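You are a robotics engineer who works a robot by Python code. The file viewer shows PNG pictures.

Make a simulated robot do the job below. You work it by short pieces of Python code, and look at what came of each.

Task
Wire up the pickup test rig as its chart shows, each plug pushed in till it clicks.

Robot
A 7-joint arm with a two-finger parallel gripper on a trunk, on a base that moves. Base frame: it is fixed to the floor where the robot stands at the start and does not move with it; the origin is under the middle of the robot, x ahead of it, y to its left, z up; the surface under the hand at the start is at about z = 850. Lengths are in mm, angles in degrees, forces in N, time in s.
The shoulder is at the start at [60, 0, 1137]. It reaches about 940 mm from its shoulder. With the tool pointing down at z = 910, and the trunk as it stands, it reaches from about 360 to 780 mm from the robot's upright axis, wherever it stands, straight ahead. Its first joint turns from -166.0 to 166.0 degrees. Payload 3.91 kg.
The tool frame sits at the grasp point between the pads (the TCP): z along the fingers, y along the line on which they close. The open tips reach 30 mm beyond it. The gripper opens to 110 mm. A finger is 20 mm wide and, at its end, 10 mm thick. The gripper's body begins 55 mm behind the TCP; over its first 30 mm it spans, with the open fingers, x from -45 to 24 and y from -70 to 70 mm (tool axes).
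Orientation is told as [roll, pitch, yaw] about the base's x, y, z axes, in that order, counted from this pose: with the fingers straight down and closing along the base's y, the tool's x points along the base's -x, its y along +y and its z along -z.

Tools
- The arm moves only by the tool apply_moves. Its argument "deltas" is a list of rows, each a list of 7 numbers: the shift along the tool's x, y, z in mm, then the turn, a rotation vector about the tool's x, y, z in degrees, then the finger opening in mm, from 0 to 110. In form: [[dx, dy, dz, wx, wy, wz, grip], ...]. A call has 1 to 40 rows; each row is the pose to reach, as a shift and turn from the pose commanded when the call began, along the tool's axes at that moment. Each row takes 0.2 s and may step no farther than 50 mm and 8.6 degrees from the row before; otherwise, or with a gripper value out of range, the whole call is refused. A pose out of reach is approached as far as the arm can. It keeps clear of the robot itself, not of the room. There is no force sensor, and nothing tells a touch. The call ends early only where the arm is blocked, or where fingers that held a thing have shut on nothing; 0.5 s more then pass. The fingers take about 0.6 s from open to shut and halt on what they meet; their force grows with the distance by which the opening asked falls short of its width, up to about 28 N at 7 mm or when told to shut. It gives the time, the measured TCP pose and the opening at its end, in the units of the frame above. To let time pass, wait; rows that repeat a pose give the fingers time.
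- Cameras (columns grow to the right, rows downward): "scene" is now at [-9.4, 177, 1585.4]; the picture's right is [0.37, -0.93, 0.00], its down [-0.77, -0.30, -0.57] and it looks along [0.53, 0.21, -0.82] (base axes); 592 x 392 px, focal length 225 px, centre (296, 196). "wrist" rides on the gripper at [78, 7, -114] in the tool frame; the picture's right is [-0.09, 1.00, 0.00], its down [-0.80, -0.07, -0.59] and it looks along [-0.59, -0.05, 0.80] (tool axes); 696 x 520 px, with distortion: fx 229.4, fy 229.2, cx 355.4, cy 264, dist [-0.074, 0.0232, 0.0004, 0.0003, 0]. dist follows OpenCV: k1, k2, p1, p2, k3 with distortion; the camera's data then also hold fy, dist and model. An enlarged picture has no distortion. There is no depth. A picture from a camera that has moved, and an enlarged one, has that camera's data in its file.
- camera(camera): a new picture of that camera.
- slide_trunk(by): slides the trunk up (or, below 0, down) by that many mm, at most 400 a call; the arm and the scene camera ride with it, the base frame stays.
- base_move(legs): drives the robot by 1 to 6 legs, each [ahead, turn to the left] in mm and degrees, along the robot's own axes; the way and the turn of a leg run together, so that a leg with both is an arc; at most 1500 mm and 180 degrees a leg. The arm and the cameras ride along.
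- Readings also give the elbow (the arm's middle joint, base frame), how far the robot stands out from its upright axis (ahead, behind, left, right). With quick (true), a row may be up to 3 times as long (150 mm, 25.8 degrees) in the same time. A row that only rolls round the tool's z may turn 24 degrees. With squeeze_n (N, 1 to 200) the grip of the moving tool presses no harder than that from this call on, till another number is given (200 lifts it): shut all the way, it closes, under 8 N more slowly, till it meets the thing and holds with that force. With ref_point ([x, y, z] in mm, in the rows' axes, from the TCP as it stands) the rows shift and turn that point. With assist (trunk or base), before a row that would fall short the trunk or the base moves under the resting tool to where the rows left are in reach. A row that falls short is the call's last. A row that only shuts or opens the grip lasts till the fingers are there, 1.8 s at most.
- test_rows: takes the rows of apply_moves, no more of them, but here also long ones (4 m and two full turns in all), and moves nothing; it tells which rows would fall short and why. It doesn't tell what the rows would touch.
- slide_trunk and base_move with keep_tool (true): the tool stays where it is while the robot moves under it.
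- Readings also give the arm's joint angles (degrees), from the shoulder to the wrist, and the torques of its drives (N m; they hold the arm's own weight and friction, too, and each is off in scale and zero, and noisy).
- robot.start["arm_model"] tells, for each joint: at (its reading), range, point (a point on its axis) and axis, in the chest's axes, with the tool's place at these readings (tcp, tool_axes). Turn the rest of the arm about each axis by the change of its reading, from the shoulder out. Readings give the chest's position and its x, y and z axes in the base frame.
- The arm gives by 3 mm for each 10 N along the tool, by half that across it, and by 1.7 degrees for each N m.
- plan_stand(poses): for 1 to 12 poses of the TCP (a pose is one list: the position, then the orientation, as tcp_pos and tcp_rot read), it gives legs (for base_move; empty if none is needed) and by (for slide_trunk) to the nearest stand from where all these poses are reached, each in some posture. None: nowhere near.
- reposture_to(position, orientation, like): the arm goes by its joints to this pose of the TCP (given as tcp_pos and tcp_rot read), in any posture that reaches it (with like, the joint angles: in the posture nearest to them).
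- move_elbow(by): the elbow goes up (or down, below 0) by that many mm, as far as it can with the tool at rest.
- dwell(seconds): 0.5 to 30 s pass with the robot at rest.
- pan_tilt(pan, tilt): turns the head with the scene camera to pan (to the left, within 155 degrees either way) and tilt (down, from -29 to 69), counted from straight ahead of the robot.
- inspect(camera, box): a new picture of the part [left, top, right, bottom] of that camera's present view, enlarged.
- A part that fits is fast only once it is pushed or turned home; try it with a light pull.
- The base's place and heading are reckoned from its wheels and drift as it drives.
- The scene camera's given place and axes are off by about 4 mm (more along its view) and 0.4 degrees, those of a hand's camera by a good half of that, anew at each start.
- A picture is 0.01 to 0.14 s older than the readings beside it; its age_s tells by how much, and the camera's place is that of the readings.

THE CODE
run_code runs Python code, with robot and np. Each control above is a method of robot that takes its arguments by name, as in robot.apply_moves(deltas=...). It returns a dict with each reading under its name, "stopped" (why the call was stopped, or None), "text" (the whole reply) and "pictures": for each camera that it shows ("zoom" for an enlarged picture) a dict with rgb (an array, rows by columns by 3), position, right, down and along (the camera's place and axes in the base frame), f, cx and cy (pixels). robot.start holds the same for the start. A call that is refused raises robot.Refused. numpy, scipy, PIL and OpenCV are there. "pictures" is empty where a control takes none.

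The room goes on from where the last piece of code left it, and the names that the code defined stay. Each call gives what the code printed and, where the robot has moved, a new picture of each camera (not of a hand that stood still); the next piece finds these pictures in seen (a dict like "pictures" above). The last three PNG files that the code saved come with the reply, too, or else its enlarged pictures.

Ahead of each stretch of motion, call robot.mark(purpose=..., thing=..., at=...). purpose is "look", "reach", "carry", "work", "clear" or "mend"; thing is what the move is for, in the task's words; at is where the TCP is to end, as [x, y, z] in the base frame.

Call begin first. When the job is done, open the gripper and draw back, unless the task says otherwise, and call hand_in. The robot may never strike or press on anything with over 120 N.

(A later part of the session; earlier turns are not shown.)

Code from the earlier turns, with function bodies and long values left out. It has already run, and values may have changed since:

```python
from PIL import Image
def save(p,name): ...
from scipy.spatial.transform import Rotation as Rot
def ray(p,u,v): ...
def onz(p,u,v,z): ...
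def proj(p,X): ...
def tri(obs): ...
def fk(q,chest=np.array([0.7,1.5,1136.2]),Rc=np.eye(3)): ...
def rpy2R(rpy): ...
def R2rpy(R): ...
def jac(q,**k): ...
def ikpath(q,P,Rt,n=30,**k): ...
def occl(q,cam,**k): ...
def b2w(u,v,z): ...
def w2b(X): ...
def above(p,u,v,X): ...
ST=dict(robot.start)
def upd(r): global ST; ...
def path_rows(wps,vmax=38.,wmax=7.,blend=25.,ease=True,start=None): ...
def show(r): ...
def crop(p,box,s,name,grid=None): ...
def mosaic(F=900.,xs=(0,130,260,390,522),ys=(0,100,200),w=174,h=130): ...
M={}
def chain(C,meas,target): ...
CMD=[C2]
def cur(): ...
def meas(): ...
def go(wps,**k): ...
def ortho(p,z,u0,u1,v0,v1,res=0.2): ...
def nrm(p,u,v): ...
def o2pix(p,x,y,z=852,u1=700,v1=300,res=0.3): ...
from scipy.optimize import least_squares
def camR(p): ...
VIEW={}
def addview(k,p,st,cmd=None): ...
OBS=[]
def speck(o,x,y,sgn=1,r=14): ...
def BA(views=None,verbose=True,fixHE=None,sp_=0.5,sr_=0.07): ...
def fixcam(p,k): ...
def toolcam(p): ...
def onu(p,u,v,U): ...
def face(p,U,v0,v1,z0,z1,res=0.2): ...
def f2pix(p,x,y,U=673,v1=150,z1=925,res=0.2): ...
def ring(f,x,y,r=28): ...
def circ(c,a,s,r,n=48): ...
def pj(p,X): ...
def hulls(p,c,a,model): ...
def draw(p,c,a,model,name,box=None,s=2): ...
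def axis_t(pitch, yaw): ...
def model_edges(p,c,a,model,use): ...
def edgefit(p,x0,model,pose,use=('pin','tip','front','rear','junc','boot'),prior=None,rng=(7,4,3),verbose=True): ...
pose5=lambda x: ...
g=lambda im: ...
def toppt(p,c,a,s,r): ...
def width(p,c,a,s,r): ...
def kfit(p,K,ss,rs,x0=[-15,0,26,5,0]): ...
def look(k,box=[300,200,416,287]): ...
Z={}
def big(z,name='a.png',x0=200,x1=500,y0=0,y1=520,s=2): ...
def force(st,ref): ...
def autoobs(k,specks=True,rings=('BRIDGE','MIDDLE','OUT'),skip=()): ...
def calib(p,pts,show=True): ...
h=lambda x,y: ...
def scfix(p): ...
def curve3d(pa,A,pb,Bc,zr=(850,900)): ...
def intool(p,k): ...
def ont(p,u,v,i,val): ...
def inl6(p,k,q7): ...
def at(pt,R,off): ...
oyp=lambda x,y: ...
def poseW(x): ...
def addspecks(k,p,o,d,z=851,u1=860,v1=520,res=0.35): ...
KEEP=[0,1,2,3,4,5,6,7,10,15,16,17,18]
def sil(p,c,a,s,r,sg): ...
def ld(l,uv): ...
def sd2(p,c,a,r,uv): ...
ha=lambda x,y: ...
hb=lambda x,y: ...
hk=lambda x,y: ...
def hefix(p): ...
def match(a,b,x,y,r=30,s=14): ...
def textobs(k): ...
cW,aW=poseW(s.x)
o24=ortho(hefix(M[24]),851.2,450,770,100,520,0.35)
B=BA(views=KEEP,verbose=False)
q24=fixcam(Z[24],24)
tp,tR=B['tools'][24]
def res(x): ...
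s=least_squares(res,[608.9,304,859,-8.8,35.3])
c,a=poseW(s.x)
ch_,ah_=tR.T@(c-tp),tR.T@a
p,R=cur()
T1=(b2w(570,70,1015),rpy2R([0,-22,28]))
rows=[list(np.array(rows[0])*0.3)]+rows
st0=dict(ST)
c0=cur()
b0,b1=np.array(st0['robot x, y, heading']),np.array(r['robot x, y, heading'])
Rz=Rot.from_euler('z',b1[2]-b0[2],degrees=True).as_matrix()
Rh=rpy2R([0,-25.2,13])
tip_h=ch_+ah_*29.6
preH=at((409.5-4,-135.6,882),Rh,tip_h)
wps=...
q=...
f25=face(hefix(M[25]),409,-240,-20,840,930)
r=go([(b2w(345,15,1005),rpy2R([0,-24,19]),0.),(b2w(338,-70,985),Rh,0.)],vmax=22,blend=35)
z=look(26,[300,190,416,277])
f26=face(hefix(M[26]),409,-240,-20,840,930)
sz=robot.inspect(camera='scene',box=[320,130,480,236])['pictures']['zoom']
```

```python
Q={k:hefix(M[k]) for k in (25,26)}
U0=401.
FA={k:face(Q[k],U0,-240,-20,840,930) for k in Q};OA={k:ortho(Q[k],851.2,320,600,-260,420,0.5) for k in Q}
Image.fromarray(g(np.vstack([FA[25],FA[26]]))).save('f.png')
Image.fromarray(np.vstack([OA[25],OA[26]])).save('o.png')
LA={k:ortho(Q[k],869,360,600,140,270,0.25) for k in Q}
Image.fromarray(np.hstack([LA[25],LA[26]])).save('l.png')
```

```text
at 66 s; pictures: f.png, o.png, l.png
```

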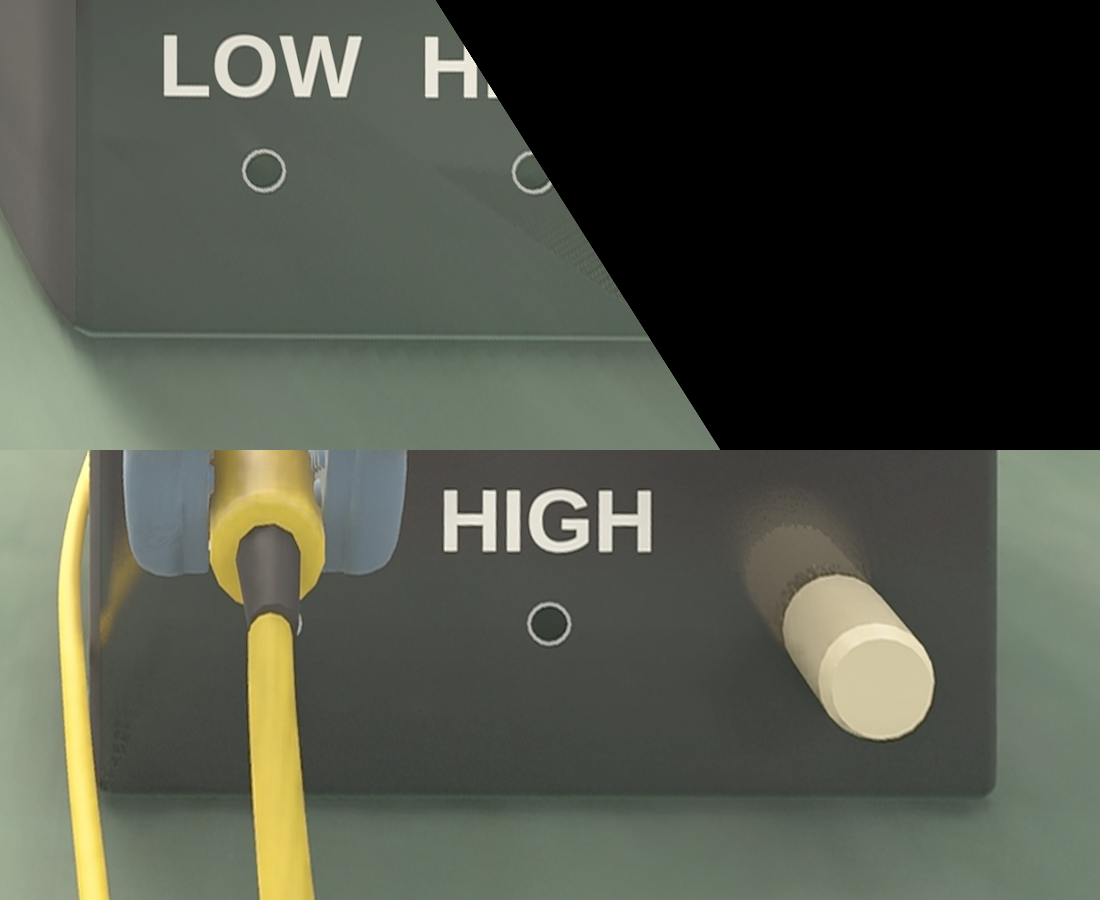

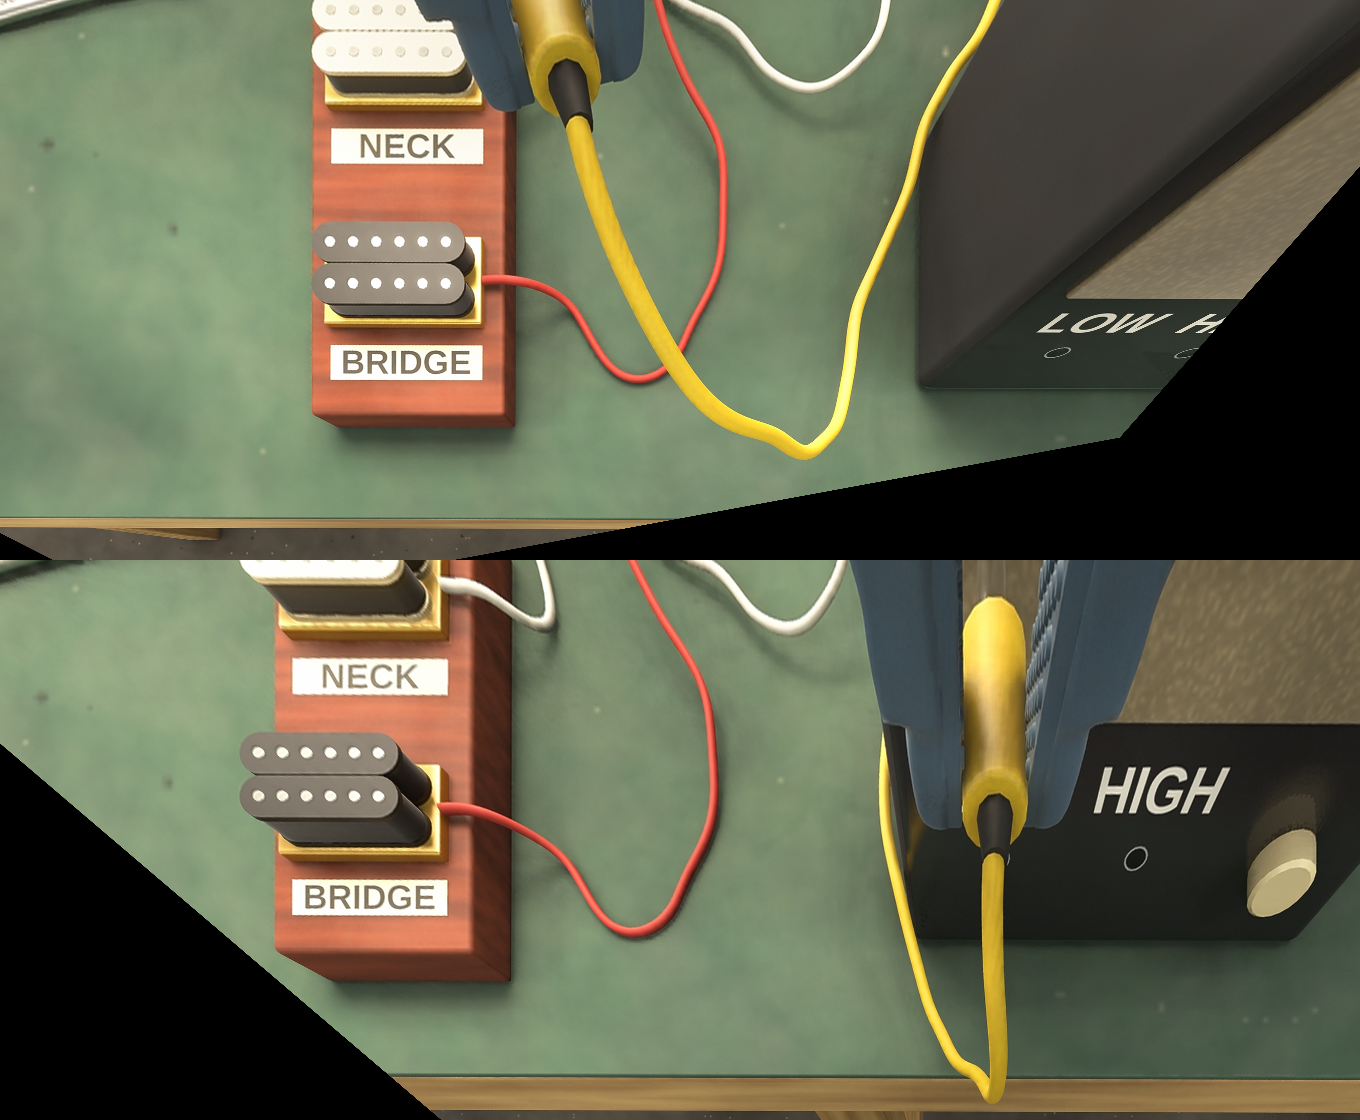

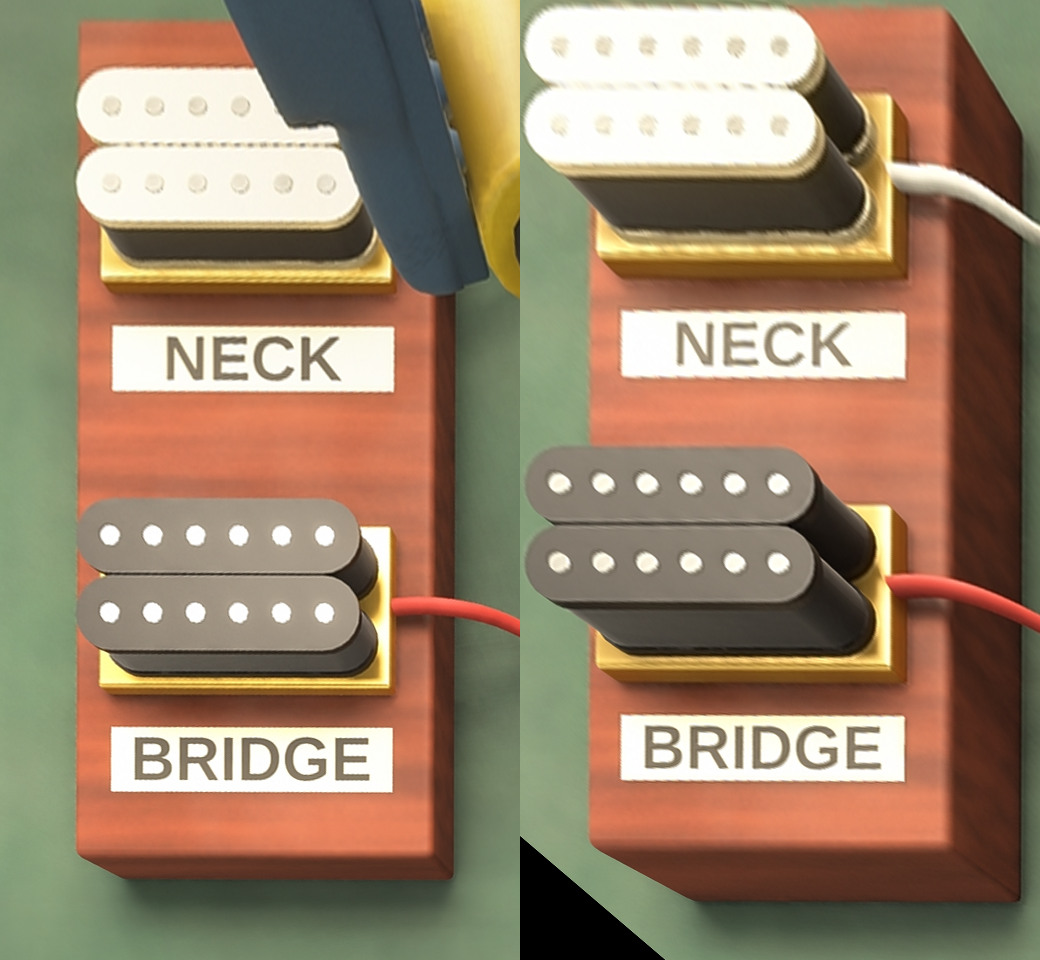

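```python
VIEW[25]['loose']=10
def addo(k,n,uv,s=0.0006,p=None):
    OBS[:]=[q for q in OBS if (q[0],q[1])!=(k,n)];OBS.append((k,n,*nrm(Q[k] if p is None else p,*uv),s))
for n,(a_,b_,sg) in dict(t_A=((47,144),(42,137),-1),t_B=((173,229),(167,222),-1),t_C=((31,189),(25,183),1)).items():
    for k,xy in ((25,a_),(26,b_)):
        x,y=speck(OA[k],*xy,sgn=sg,r=8);addo(k,n,o2pix(Q[k],x,y,851.2,600,420,0.5),0.001)
for n,(x,y) in dict(L1=(190,358),L2=(320,358),L3=(160,758),L4=(345,758)).items():
    m=match(LA[25][...,1:],LA[26][...,1:],x,y,r=36,s=22);print(n,m)
    addo(25,n,o2pix(Q[25],x,y,869,600,270,0.25));addo(26,n,o2pix(Q[26],m[0],m[1],869,600,270,0.25))
for n,(a_,b_) in dict(P1=((109,611),(40,562)),P2=((323,613),(258,563)),P3=((324,536),(258,483))).items():
    for k,xy in ((25,a_),(26,b_)):
        x,y=speck(LA[k],*xy,r=18);addo(k,n,o2pix(Q[k],x,y,869,600,270,0.25),0.001)
fp=lambda k,x,y,U=U0:f2pix(Q[k],x,y,U,-20,930)
x,y,rr=ring(FA[26],549,174,27);addo(26,'HIGH',fp(26,x,y),0.0004);print(x,y,rr)
x,y,rr=ring(FA[25],534,172,27);addo(25,'HIGH',fp(25,x,y),0.0008);print(x,y,rr)
m=match(FA[25],FA[26],436,80,r=24,s=24);print(m);addo(25,'H1',fp(25,436,80));addo(26,'H1',fp(26,m[0],m[1]),0.0004)
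K2=[0,1,2,3,4,5,17,18,23,25,26];B=BA(views=K2)
for n in ('HIGH','H1'): print(n,w2b(B['P'][n]),B['sd'][n])
q25,q26=fixcam(M[25],25),fixcam(M[26],26)
print('foot',[w2b(onz(q26,*fp(26,*xy),B['zb'])) for xy in [(150,344),(550,345),(950,347)]])
Uh=w2b(B['P']['HIGH'])[0]
Image.fromarray(g(np.vstack([face(q,Uh,-240,-20,840,930) for q in (q25,q26)]))).save('f.png')
```

```text
L1 (np.float64(179.95656979084015), np.float64(343.6360334157944), np.float32(0.9772953))
L2 (np.float64(310.751646399498), np.float64(343.8616530150175), np.float32(0.97816855))
L3 (np.float64(150.27787527441978), np.float64(746.444138854742), np.float32(0.96653646))
L4 (np.float64(336.4226551949978), np.float64(746.6364638209343), np.float32(0.9689486))
548.7742691835513 173.4364948480935 19.848738583813823
533.2399113470856 171.7960690563418 19.787587372226454
(np.float64(454.98554756492376), np.float64(83.60197508335114), np.float32(0.9939274))
HE [-1.123  0.508  0.694  0.016  0.095  0.017] bench 851.5558779123875 +- 0.6004291164752331 pad 1.1466705228986296 rms 0.22149422313653158
 view 0 [ 0.01   0.185 -0.074  0.001  0.013  0.072] tool [ 228.914  343.403 1238.706] vs cmd [-0.386  0.103 -0.094]
 view 1 [ 1.053  0.122  0.462  0.043 -0.058 -0.019] tool [496.061 138.224 999.211] vs cmd [-0.373  0.938 -0.323]
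 view 2 [ 0.124  0.358  0.338 -0.024 -0.003 -0.031] tool [552.46  170.578 916.601] vs cmd [-0.609  0.161  0.599]
 view 3 [-0.607 -0.165  0.017 -0.028  0.027  0.046] tool [554.573 170.35  882.75 ] vs cmd [-0.273 -0.022  0.45 ]
 view 4 [ 0.151  0.38   0.38   0.003 -0.045 -0.041] tool [604.506 136.945 935.378] vs cmd [-0.278  0.398  0.378]
 view 5 [-0.091 -0.756 -0.527  0.064  0.038 -0.05 ] tool [628.999 141.167 919.356] vs cmd [-0.975  0.342  0.363]
 view 17 [-0.089 -0.23  -0.43  -0.047  0.022  0.005] tool [615.519 250.762 914.604] vs cmd [0.841 0.581 0.076]
 view 18 [-0.218  0.281  0.326  0.016  0.022  0.026] tool [633.798 414.895 904.869] vs cmd [-1.219 -0.848  0.069]
 view 23 [-0.096 -0.286 -0.537 -0.     0.015 -0.014] tool [504.996 412.665 907.988] vs cmd [-1.1    0.245 -0.031]
 view 25 [ 1.6    0.966  1.169  0.048  0.064 -0.016] tool [ 379.666  198.624 1016.289] vs cmd [-1.178  1.196  1.289]
 view 26 [-0.016 -0.01  -0.025 -0.004 -0.     0.001] tool [344.309   7.997 987.029] vs cmd [-0.775  0.17   2.029]
HIGH [ 405.34  -131.159  891.453] [1.819 0.58  1.446]
H1 [ 405.794 -112.094  909.489] [1.747 0.546 1.296]
foot [array([409.968, -49.189, 851.556]), array([ 409.802, -133.014,  851.556]), array([ 409.443, -216.5  ,  851.556])]
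at 66 s; pictures: f.png
```

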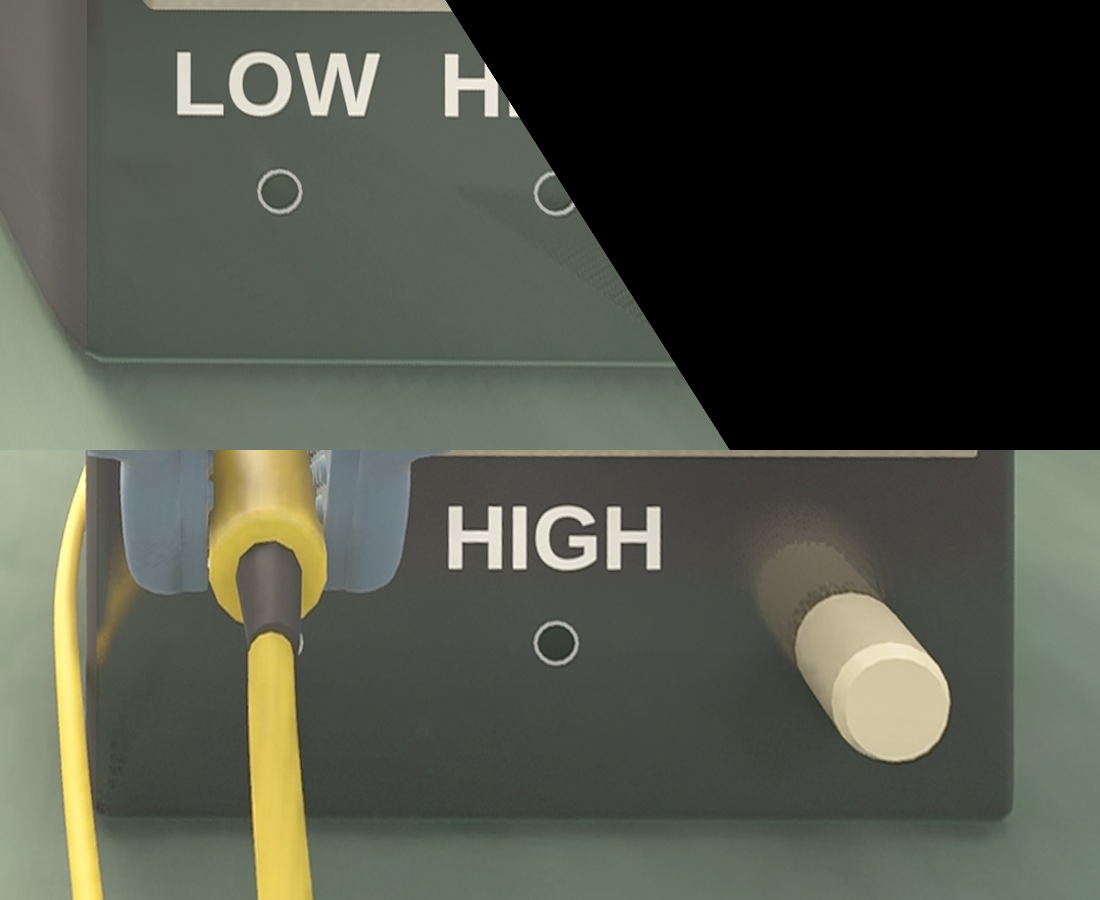

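```python
tp,tR=B['tools'][26];print(R2rpy(tR))
ch_=np.array([-17.7,-0.08,31.5]);ah_=np.array([-np.cos(np.radians(25.2)),0,np.sin(np.radians(25.2))]);tip_h=ch_+ah_*29.6
Rh=rpy2R([0,-25.2,12.4])
preH=at(w2b(B['P']['HIGH'])+[-5,0,0],Rh,tip_h)-np.array([-0.8,0,1.2])
robot.mark(purpose='carry',thing='yellow lead plug to amplifier HIGH',at=[float(x) for x in preH])
r=go([(preH+b2w(-3,3,10),Rh,0.),(preH,Rh,0.)],vmax=18,blend=8)
z=look(27,[300,200,416,287]);Q[27]=hefix(M[27])
big(z,'a.png',100,600)
Uh=405.4
FA={k:face(Q[k],Uh,-240,-20,840,950) for k in Q};OA={k:ortho(Q[k],851.2,320,600,-300,380,0.5) for k in Q}
Image.fromarray(g(np.vstack([FA[26],FA[27]]))).save('f.png')
Image.fromarray(np.vstack([OA[26],OA[27]])).save('o.png')
```

```text
[ -0.163 -25.245  13.687]
t 68.2 stopped None tcp [362.7, -52.0, 910.9] bench [ 341.707 -132.257  910.9  ] rot [-0.5, -25.2, 13.0] open 13.2
 q [10.5, 35.5, -0.2, 128.8, -49.9, -12.2, 27.9] tau [-0.41, -18.29, 0.1, -3.65, 0.05, -0.46, 0.0] elbow [148.0, -45.2, 1422.7] chest [-159.4, 0.7, 1137.7]
 err [-0.016 -1.663 -0.318]
at 68 s; pictures: scene, wrist, a.png, f.png, o.png
```

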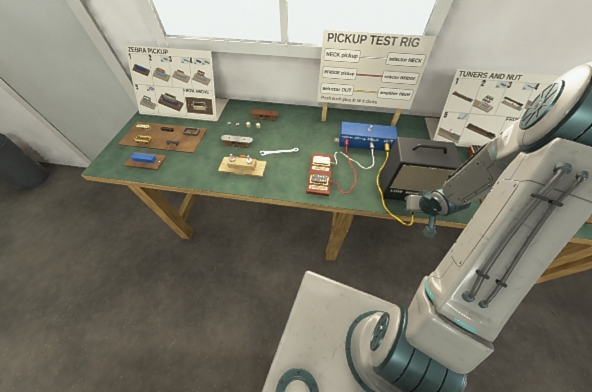

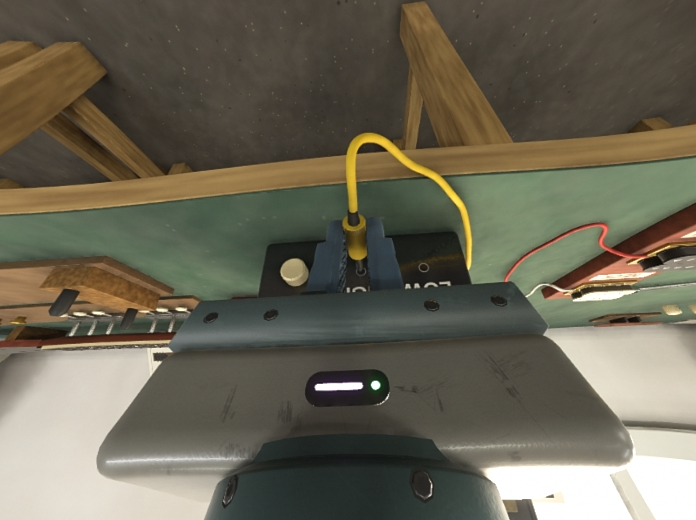

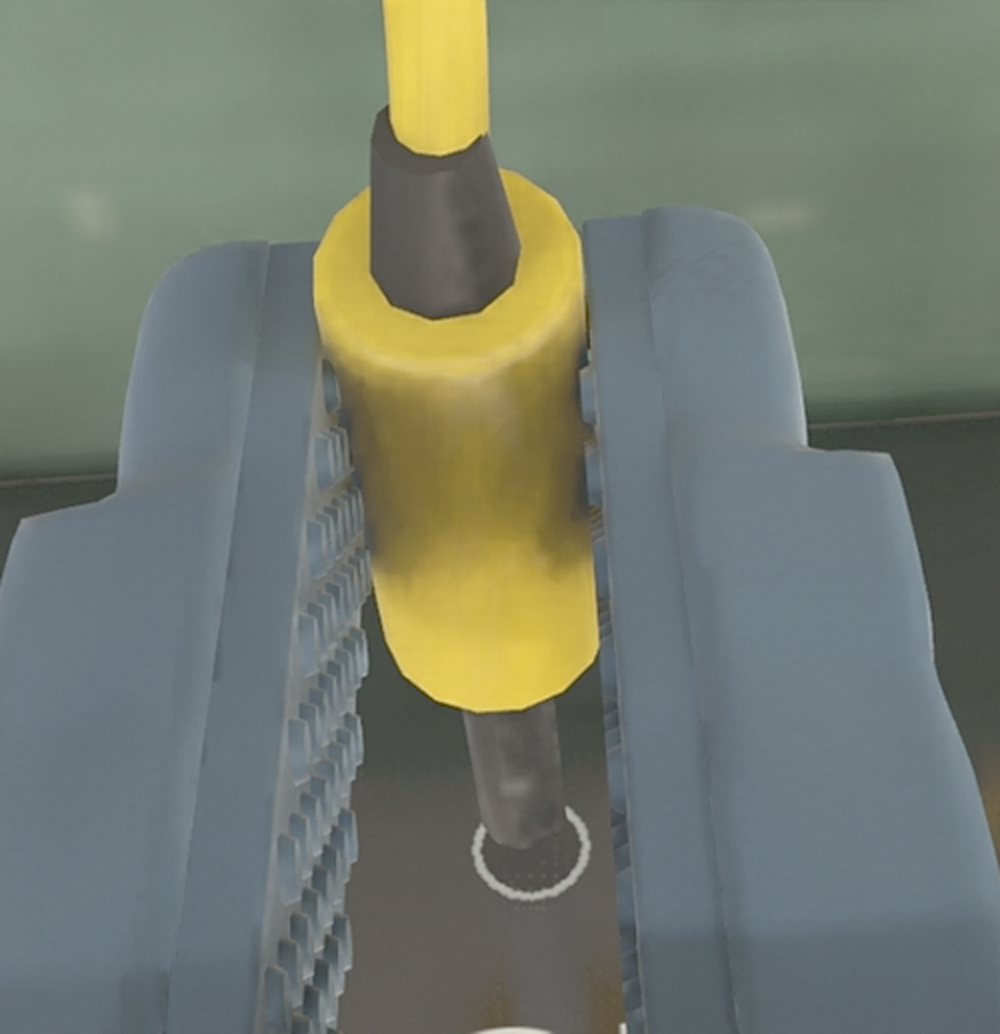

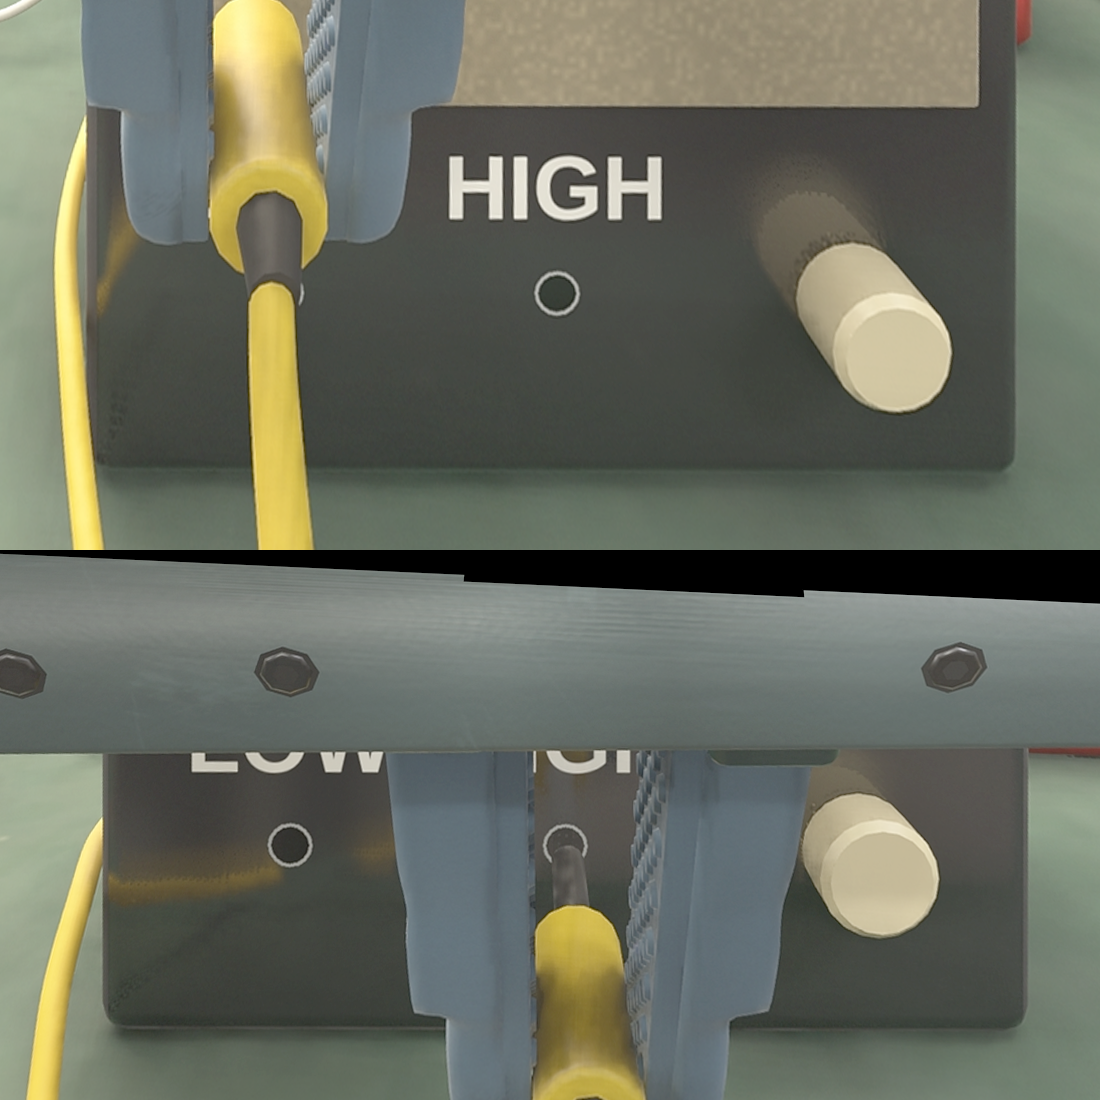

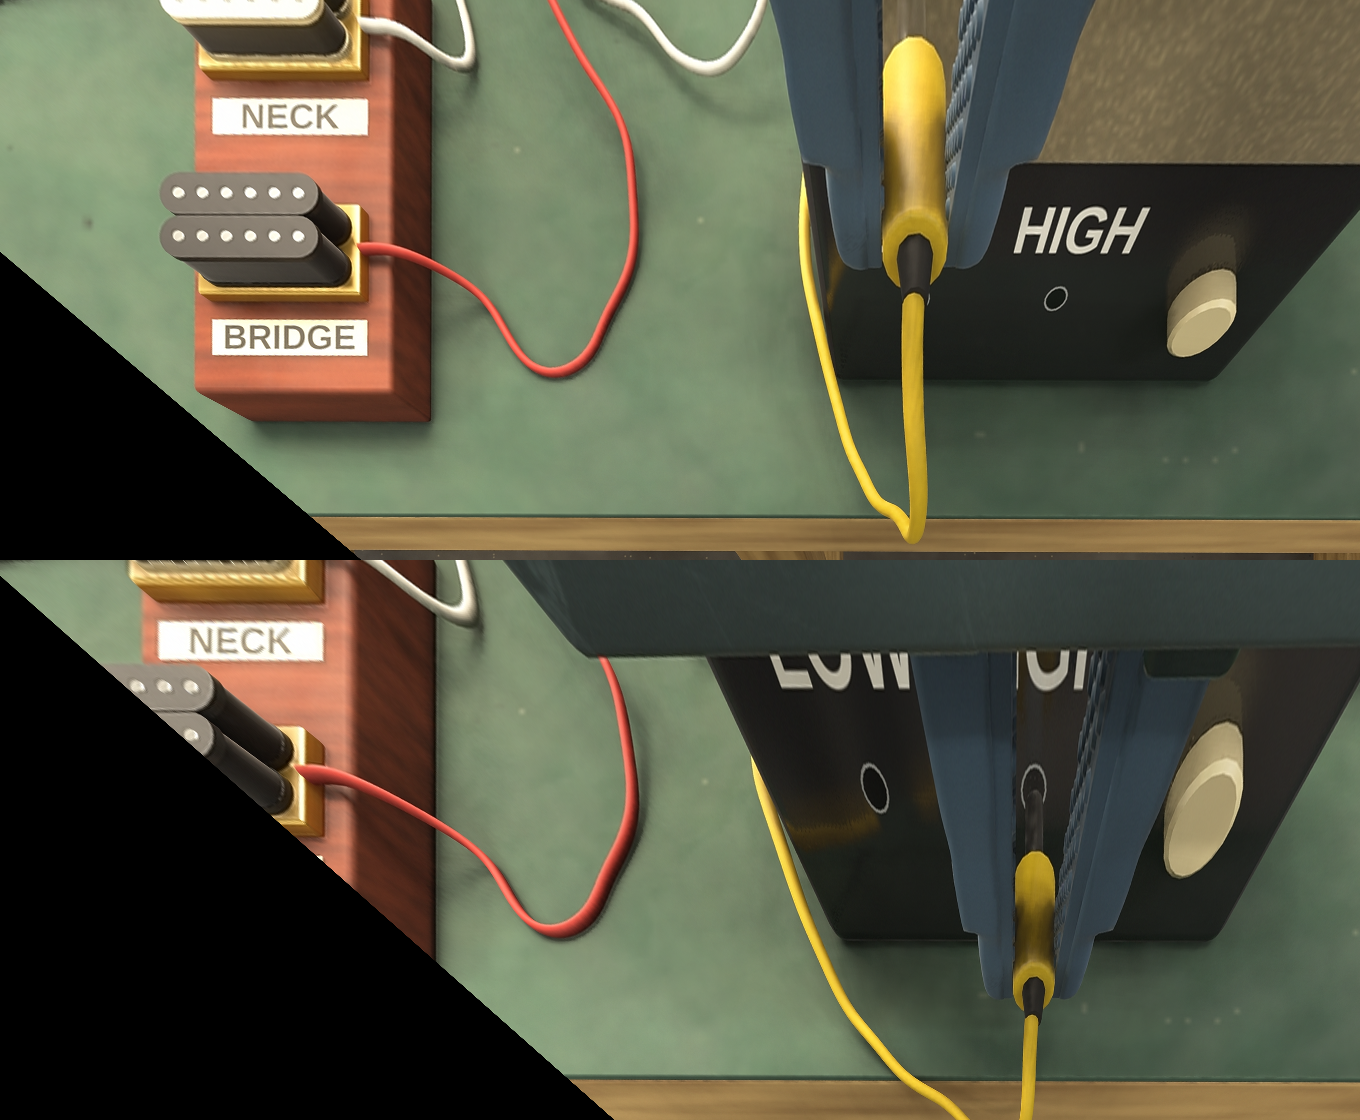

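```python
fp=lambda k,x,y:f2pix(Q[k],x,y,Uh,-20,950)
VIEW[27]['loose']=2
for k,n,xy in [(27,'HIGH',(565,296)),(27,'LOW',(290,295))]:
    x,y,rr=ring(FA[k],*xy,27);addo(k,n,fp(k,x,y),0.0004);print(n,x,y,rr)
f_=face(Q[25],401,-240,-20,840,930);x,y,rr=ring(f_,264,171,27);addo(25,'LOW',f2pix(Q[25],x,y,401,-20,930),0.0005)
for n,(a_,b_) in dict(t_D=((517,150),(521,151)),t_E=((701,220),(705,221)),t_F=((1082,448),(1084,449)),t_G=((1234,450),(1236,451)),t_H=((981,435),(983,435))).items():
    for k,xy in ((26,a_),(27,b_)):
        x,y=speck(OA[k],*xy,r=8);addo(k,n,o2pix(Q[k],x,y,851.2,600,380,0.5),0.001)
addo(26,'knob',fp(26,898,359),0.0008);addo(27,'knob',fp(27,886,334),0.0008)
K2.append(27);B=BA(views=K2)
tp,tR=B['tools'][27];print('tip',w2b(tp+tR@tip_h),'axis',w2b(tR@ah_),'socket',w2b(B['P']['HIGH']),w2b(B['P']['LOW']))
print('body edge vs barrel front',w2b(tR@(np.array([-45,0,-55])-ch_)))
BIG=dict(pin=[(0,3.1),(27.6,3.1),(29.6,1.8)],barrel=[(-35.9,6.4),(-35,7.15),(0,7.15)],boot=[(-45.9,2.7),(-35.9,3.85)])
im=draw(toolcam(Z[27]),ch_,ah_,BIG,None,(250,50,450,470),3);Image.fromarray(g(im)).save('a.png')
```

```text
HIGH 564.8108876501693 295.6160078309395 20.34124785120527
LOW 289.654961051458 294.76787244711016 20.241885870694865
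HE [-1.13   0.512  0.713  0.019  0.094  0.016] bench 851.4901627453456 +- 0.5986906312233231 pad 1.1421443569329452 rms 0.224705221357636
 view 0 [-0.005  0.194 -0.076  0.002  0.015  0.072] tool [ 228.899  343.412 1238.704] vs cmd [-0.401  0.112 -0.096]
 view 1 [ 1.039  0.112  0.457  0.042 -0.058 -0.02 ] tool [496.047 138.214 999.206] vs cmd [-0.387  0.928 -0.328]
 view 2 [ 0.12   0.351  0.319 -0.024 -0.003 -0.032] tool [552.455 170.571 916.583] vs cmd [-0.613  0.154  0.581]
 view 3 [-0.611 -0.174 -0.007 -0.028  0.027  0.045] tool [554.569 170.341 882.726] vs cmd [-0.277 -0.031  0.426]
 view 4 [ 0.154  0.369  0.37   0.003 -0.046 -0.041] tool [604.51  136.934 935.367] vs cmd [-0.274  0.387  0.367]
 view 5 [-0.077 -0.766 -0.539  0.064  0.038 -0.05 ] tool [629.013 141.158 919.345] vs cmd [-0.962  0.332  0.351]
 view 17 [-0.086 -0.229 -0.448 -0.048  0.023  0.006] tool [615.522 250.763 914.585] vs cmd [0.844 0.582 0.058]
 view 18 [-0.199  0.311  0.299  0.017  0.021  0.026] tool [633.818 414.925 904.841] vs cmd [-1.2   -0.819  0.041]
 view 23 [-0.108 -0.284 -0.572  0.     0.016 -0.013] tool [504.984 412.667 907.953] vs cmd [-1.112  0.247 -0.066]
 view 25 [ 1.774  0.855  1.126  0.033  0.059 -0.025] tool [ 379.84   198.513 1016.246] vs cmd [-1.005  1.085  1.246]
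 view 26 [ 0.05  -0.304 -0.009 -0.01  -0.007 -0.009] tool [344.375   7.703 987.046] vs cmd [-0.709 -0.125  2.046]
 view 27 [-0.272  1.369  0.44   0.022  0.015  0.038] tool [362.682 -51.024 912.512] vs cmd [-0.034 -0.687  1.294]
tip [ 400.994 -131.923  891.719] axis [ 1.    -0.006  0.003] socket [ 405.555 -131.54   891.266] [405.701 -76.413 891.345]
body edge vs barrel front [-12.382   0.998  89.851]
at 68 s; pictures: a.png
```

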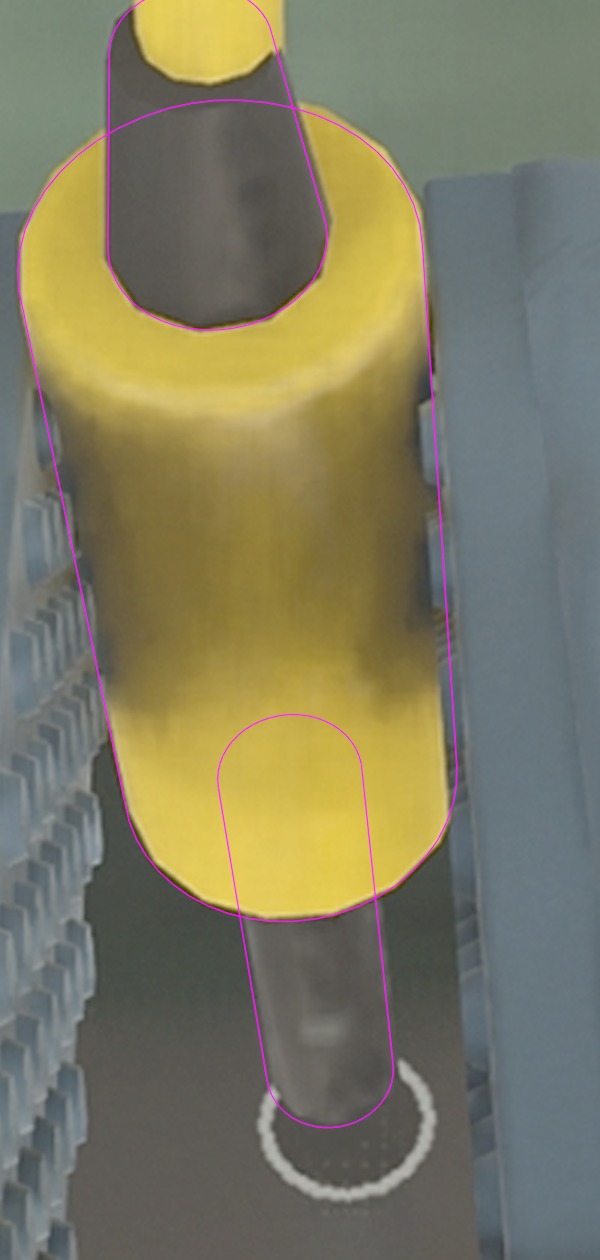

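```python
p,R=cur();ref=M[27]['st'];dv,dz=0.4,-0.35
robot.mark(purpose='work',thing='push yellow plug into amplifier HIGH',at=[float(x) for x in p+b2w(34.2,dv,dz)])
r=go([(p+b2w(2.5,dv,dz),R,0.),(p+b2w(11,dv,dz),R,0.)],vmax=4,blend=1)
F=force(ST,ref);print('force',F)
pv=ch_+ah_*10
if F[0]<9:
    R2=rpy2R([0,-25.8,12.4])
    r=go([(p+R@pv-R2@pv+b2w(39.3,dv,dz),R2,0.)],vmax=5);print('force',force(ST,ref))
def ampobs(k):
    Q[k]=hefix(M[k]);VIEW[k]['loose']=2
    FA[k]=face(Q[k],Uh,-240,-20,840,950);OA[k]=ortho(Q[k],851.2,320,600,-300,380,0.5)
    x,y=286,294
    for _ in range(2): x,y,rr=ring(FA[k],int(x),int(y),34)
    addo(k,'LOW',fp(k,x,y),0.0004)
    for n,xy in dict(t_D=(519,150),t_E=(703,220),t_G=(1235,450),t_H=(982,435)).items():
        pa=OA[k][xy[1]-8:xy[1]+9,xy[0]-8:xy[0]+9].astype(float)
        if pa[...,1].std()<12 and np.median(pa[...,1]-pa[...,2])>5 and np.median(pa[...,1]-pa[...,0])>5:
            x,y=speck(OA[k],*xy,r=9);addo(k,n,o2pix(Q[k],x,y,851.2,600,380,0.5),0.001)
    print([o_[1] for o_ in OBS if o_[0]==k])
z=look(28,[300,200,416,287]);ampobs(28);B=BA(views=K2+[28],verbose=False)
tp,tR=B['tools'][28];print('front',w2b(tp+tR@ch_),'axis',w2b(tR@ah_),'socket',w2b(B['P']['HIGH']))
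Image.fromarray(np.hstack([big(Z[27],None),big(z,None)])).save('a.png')
Image.fromarray(g(np.vstack([FA[27],FA[28]]))).save('f.png')
sz2=robot.inspect(camera='scene',box=[320,130,480,236])['pictures']['zoom'];crop(sz2,(0,0,592,392),2,'s.png')
```

```text
t 69.4 stopped None tcp [374.6, -49.7, 911.1] bench [ 353.819 -132.693  911.1  ] rot [-0.6, -25.2, 12.9] open 13.2
 q [11.0, 36.2, 1.4, 126.9, -50.3, -10.6, 28.8] tau [-0.13, -18.64, 1.35, -3.81, -0.14, -0.48, 0.0] elbow [151.5, -49.5, 1422.1] chest [-159.5, 0.6, 1137.6]
 err [ 1.256 -2.227  0.232]
force [-0.23   1.029  0.265]
t 71.3 stopped None tcp [395.6, -44.6, 912.0] bench [ 375.428 -132.448  912.   ] rot [-0.6, -25.4, 12.7] open 13.2
 q [13.5, 37.9, 5.7, 122.7, -51.8, -6.7, 30.5] tau [-1.72, -21.48, 3.39, -9.56, 0.06, -2.26, 0.02] elbow [157.3, -56.4, 1412.8] chest [-161.4, 0.2, 1135.8]
 err [-5.106 -3.446  1.546]
force [10.672  0.     0.68 ]
['LOW', 't_D', 't_E', 't_G', 't_H']
front [ 405.533 -131.51   891.712] axis [ 1.    -0.009  0.004] socket [ 405.764 -131.449  891.186]
at 71 s; pictures: scene, wrist, a.png, f.png, s.png
```

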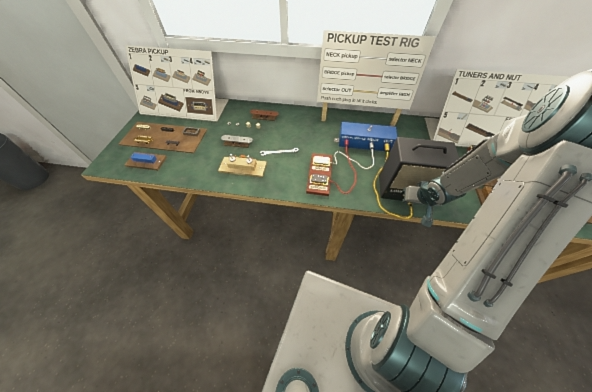

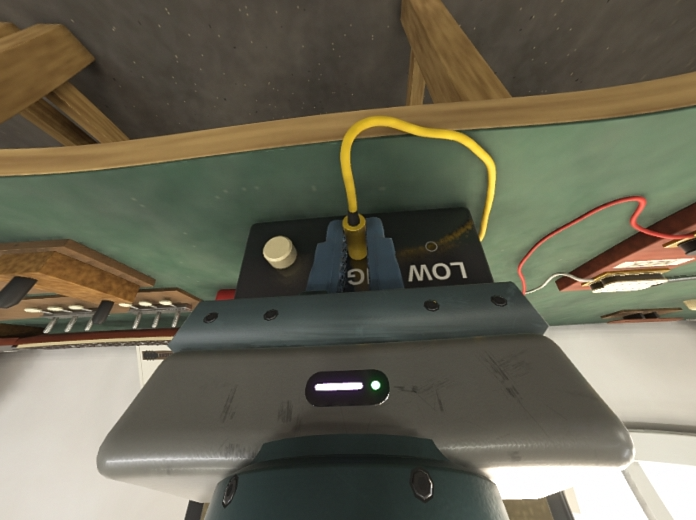

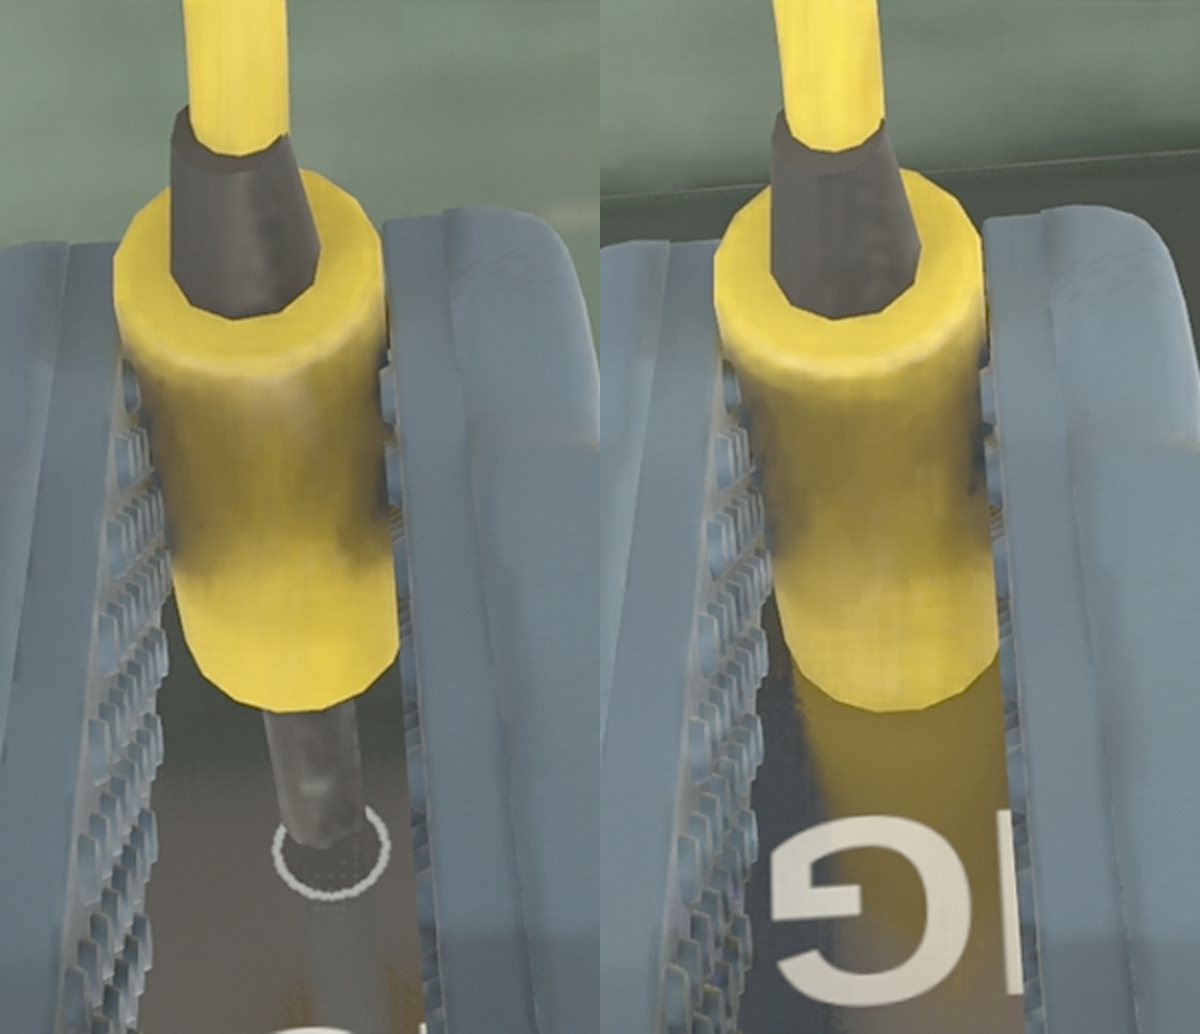

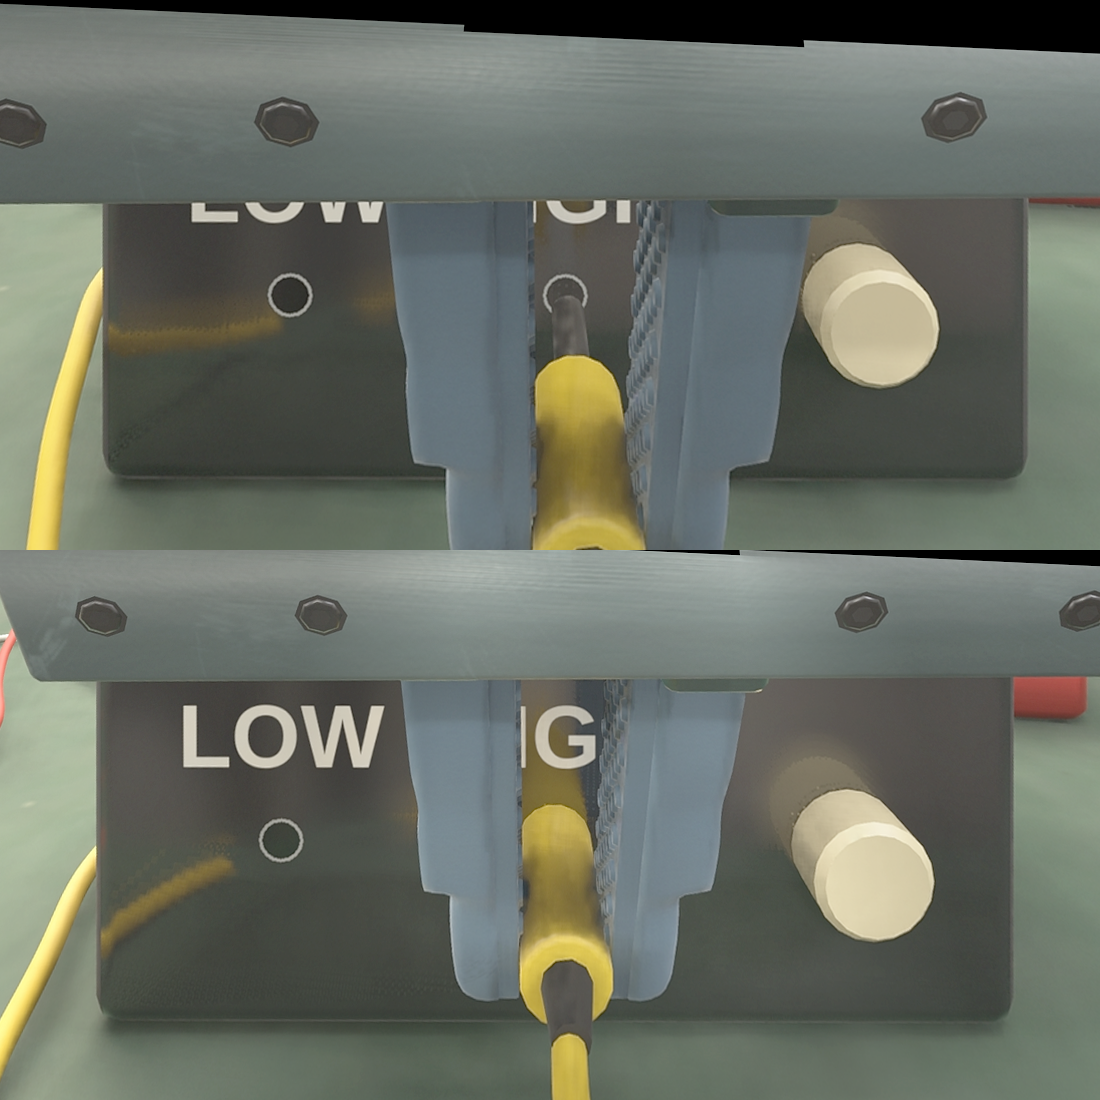

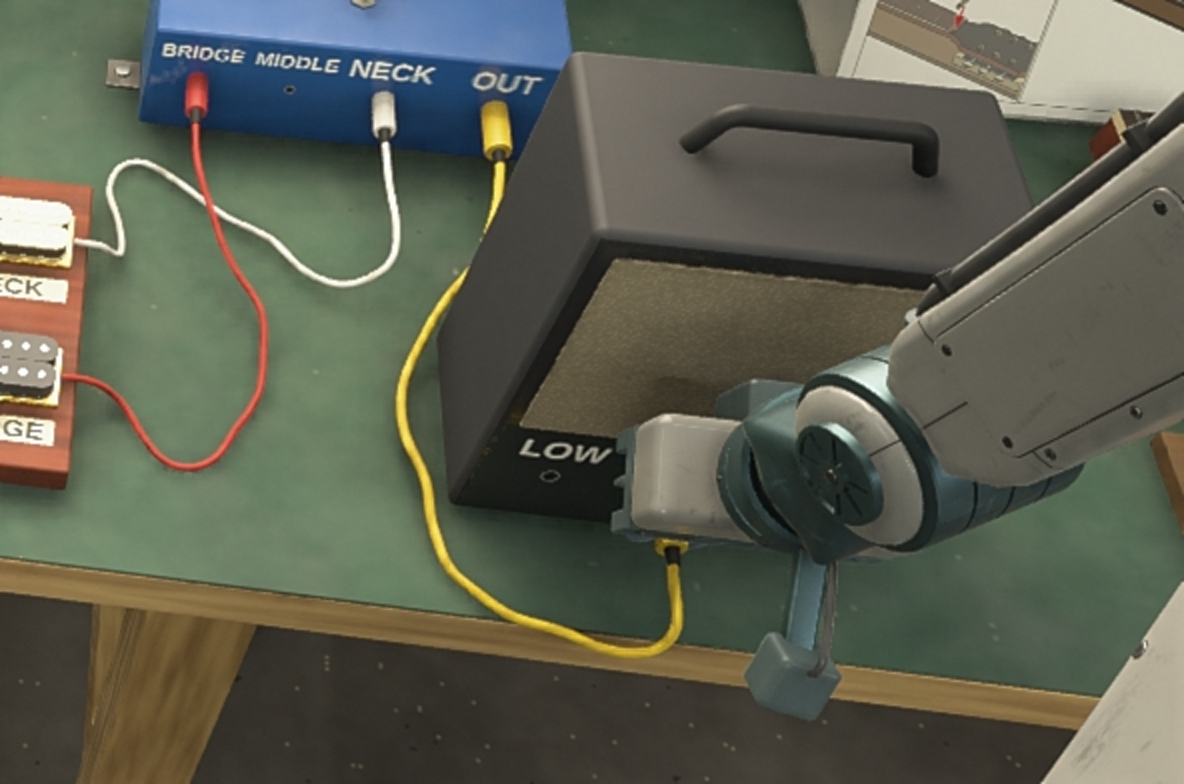

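```python
p,R=cur()
robot.mark(purpose='work',thing='press the plug in amplifier HIGH home',at=[float(x) for x in p+b2w(2,0,0)])
r=go([(p+b2w(2,0,0),R,0.)],vmax=4,ease=False);print('force',force(ST,ref))
z=look(29,[300,200,416,287]);ampobs(29)
R2=rpy2R([0,-25.0,12.4]);p2=p+R@pv-R2@pv+b2w(-7.3,0,0)
robot.mark(purpose='work',thing='light pull on the plug in amplifier HIGH',at=[float(x) for x in p2])
r=go([(p2,R2,0.)],vmax=4);print('force',force(ST,ref))
z=look(30,[300,200,416,287]);ampobs(30);B=BA(views=K2+[28,29,30],verbose=False)
for k in (28,29,30):
    tp,tR=B['tools'][k];print(k,'front',w2b(tp+tR@ch_))
Image.fromarray(np.hstack([big(Z[k],None,240,440) for k in (28,29,30)])).save('a.png')
```

```text
t 71.6 stopped None tcp [395.6, -44.6, 912.0] bench [ 375.428 -132.448  912.   ] rot [-0.6, -25.2, 12.8] open 13.2
 q [13.5, 37.9, 5.8, 122.6, -51.8, -6.6, 30.5] tau [-2.47, -21.56, 4.61, -10.75, 0.08, -2.96, 0.08] elbow [159.2, -57.2, 1413.3] chest [-161.7, -0.0, 1135.8]
 err [-7.055 -3.896  1.546]
force [14.285  1.037 -0.156]
['LOW', 't_D', 't_E', 't_G', 't_H']
t 72.7 stopped None tcp [395.7, -44.8, 912.2] bench [ 375.48  -132.665  912.2  ] rot [-0.3, -25.0, 12.7] open 13.2
 q [15.1, 37.8, 7.4, 122.7, -52.7, -6.0, 30.7] tau [-1.01, -20.37, 1.48, -2.99, -0.2, -0.39, -0.09] elbow [156.2, -62.8, 1410.9] chest [-159.0, -0.6, 1135.6]
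 err [ 1.823 -2.067  1.194]
force [-4.442  2.374  5.677]
['LOW', 't_D', 't_E', 't_G', 't_H']
28 front [ 405.476 -131.59   891.621]
29 front [ 405.856 -131.585  891.628]
30 front [ 405.861 -131.622  891.664]
at 73 s; pictures: scene, wrist, a.png
```

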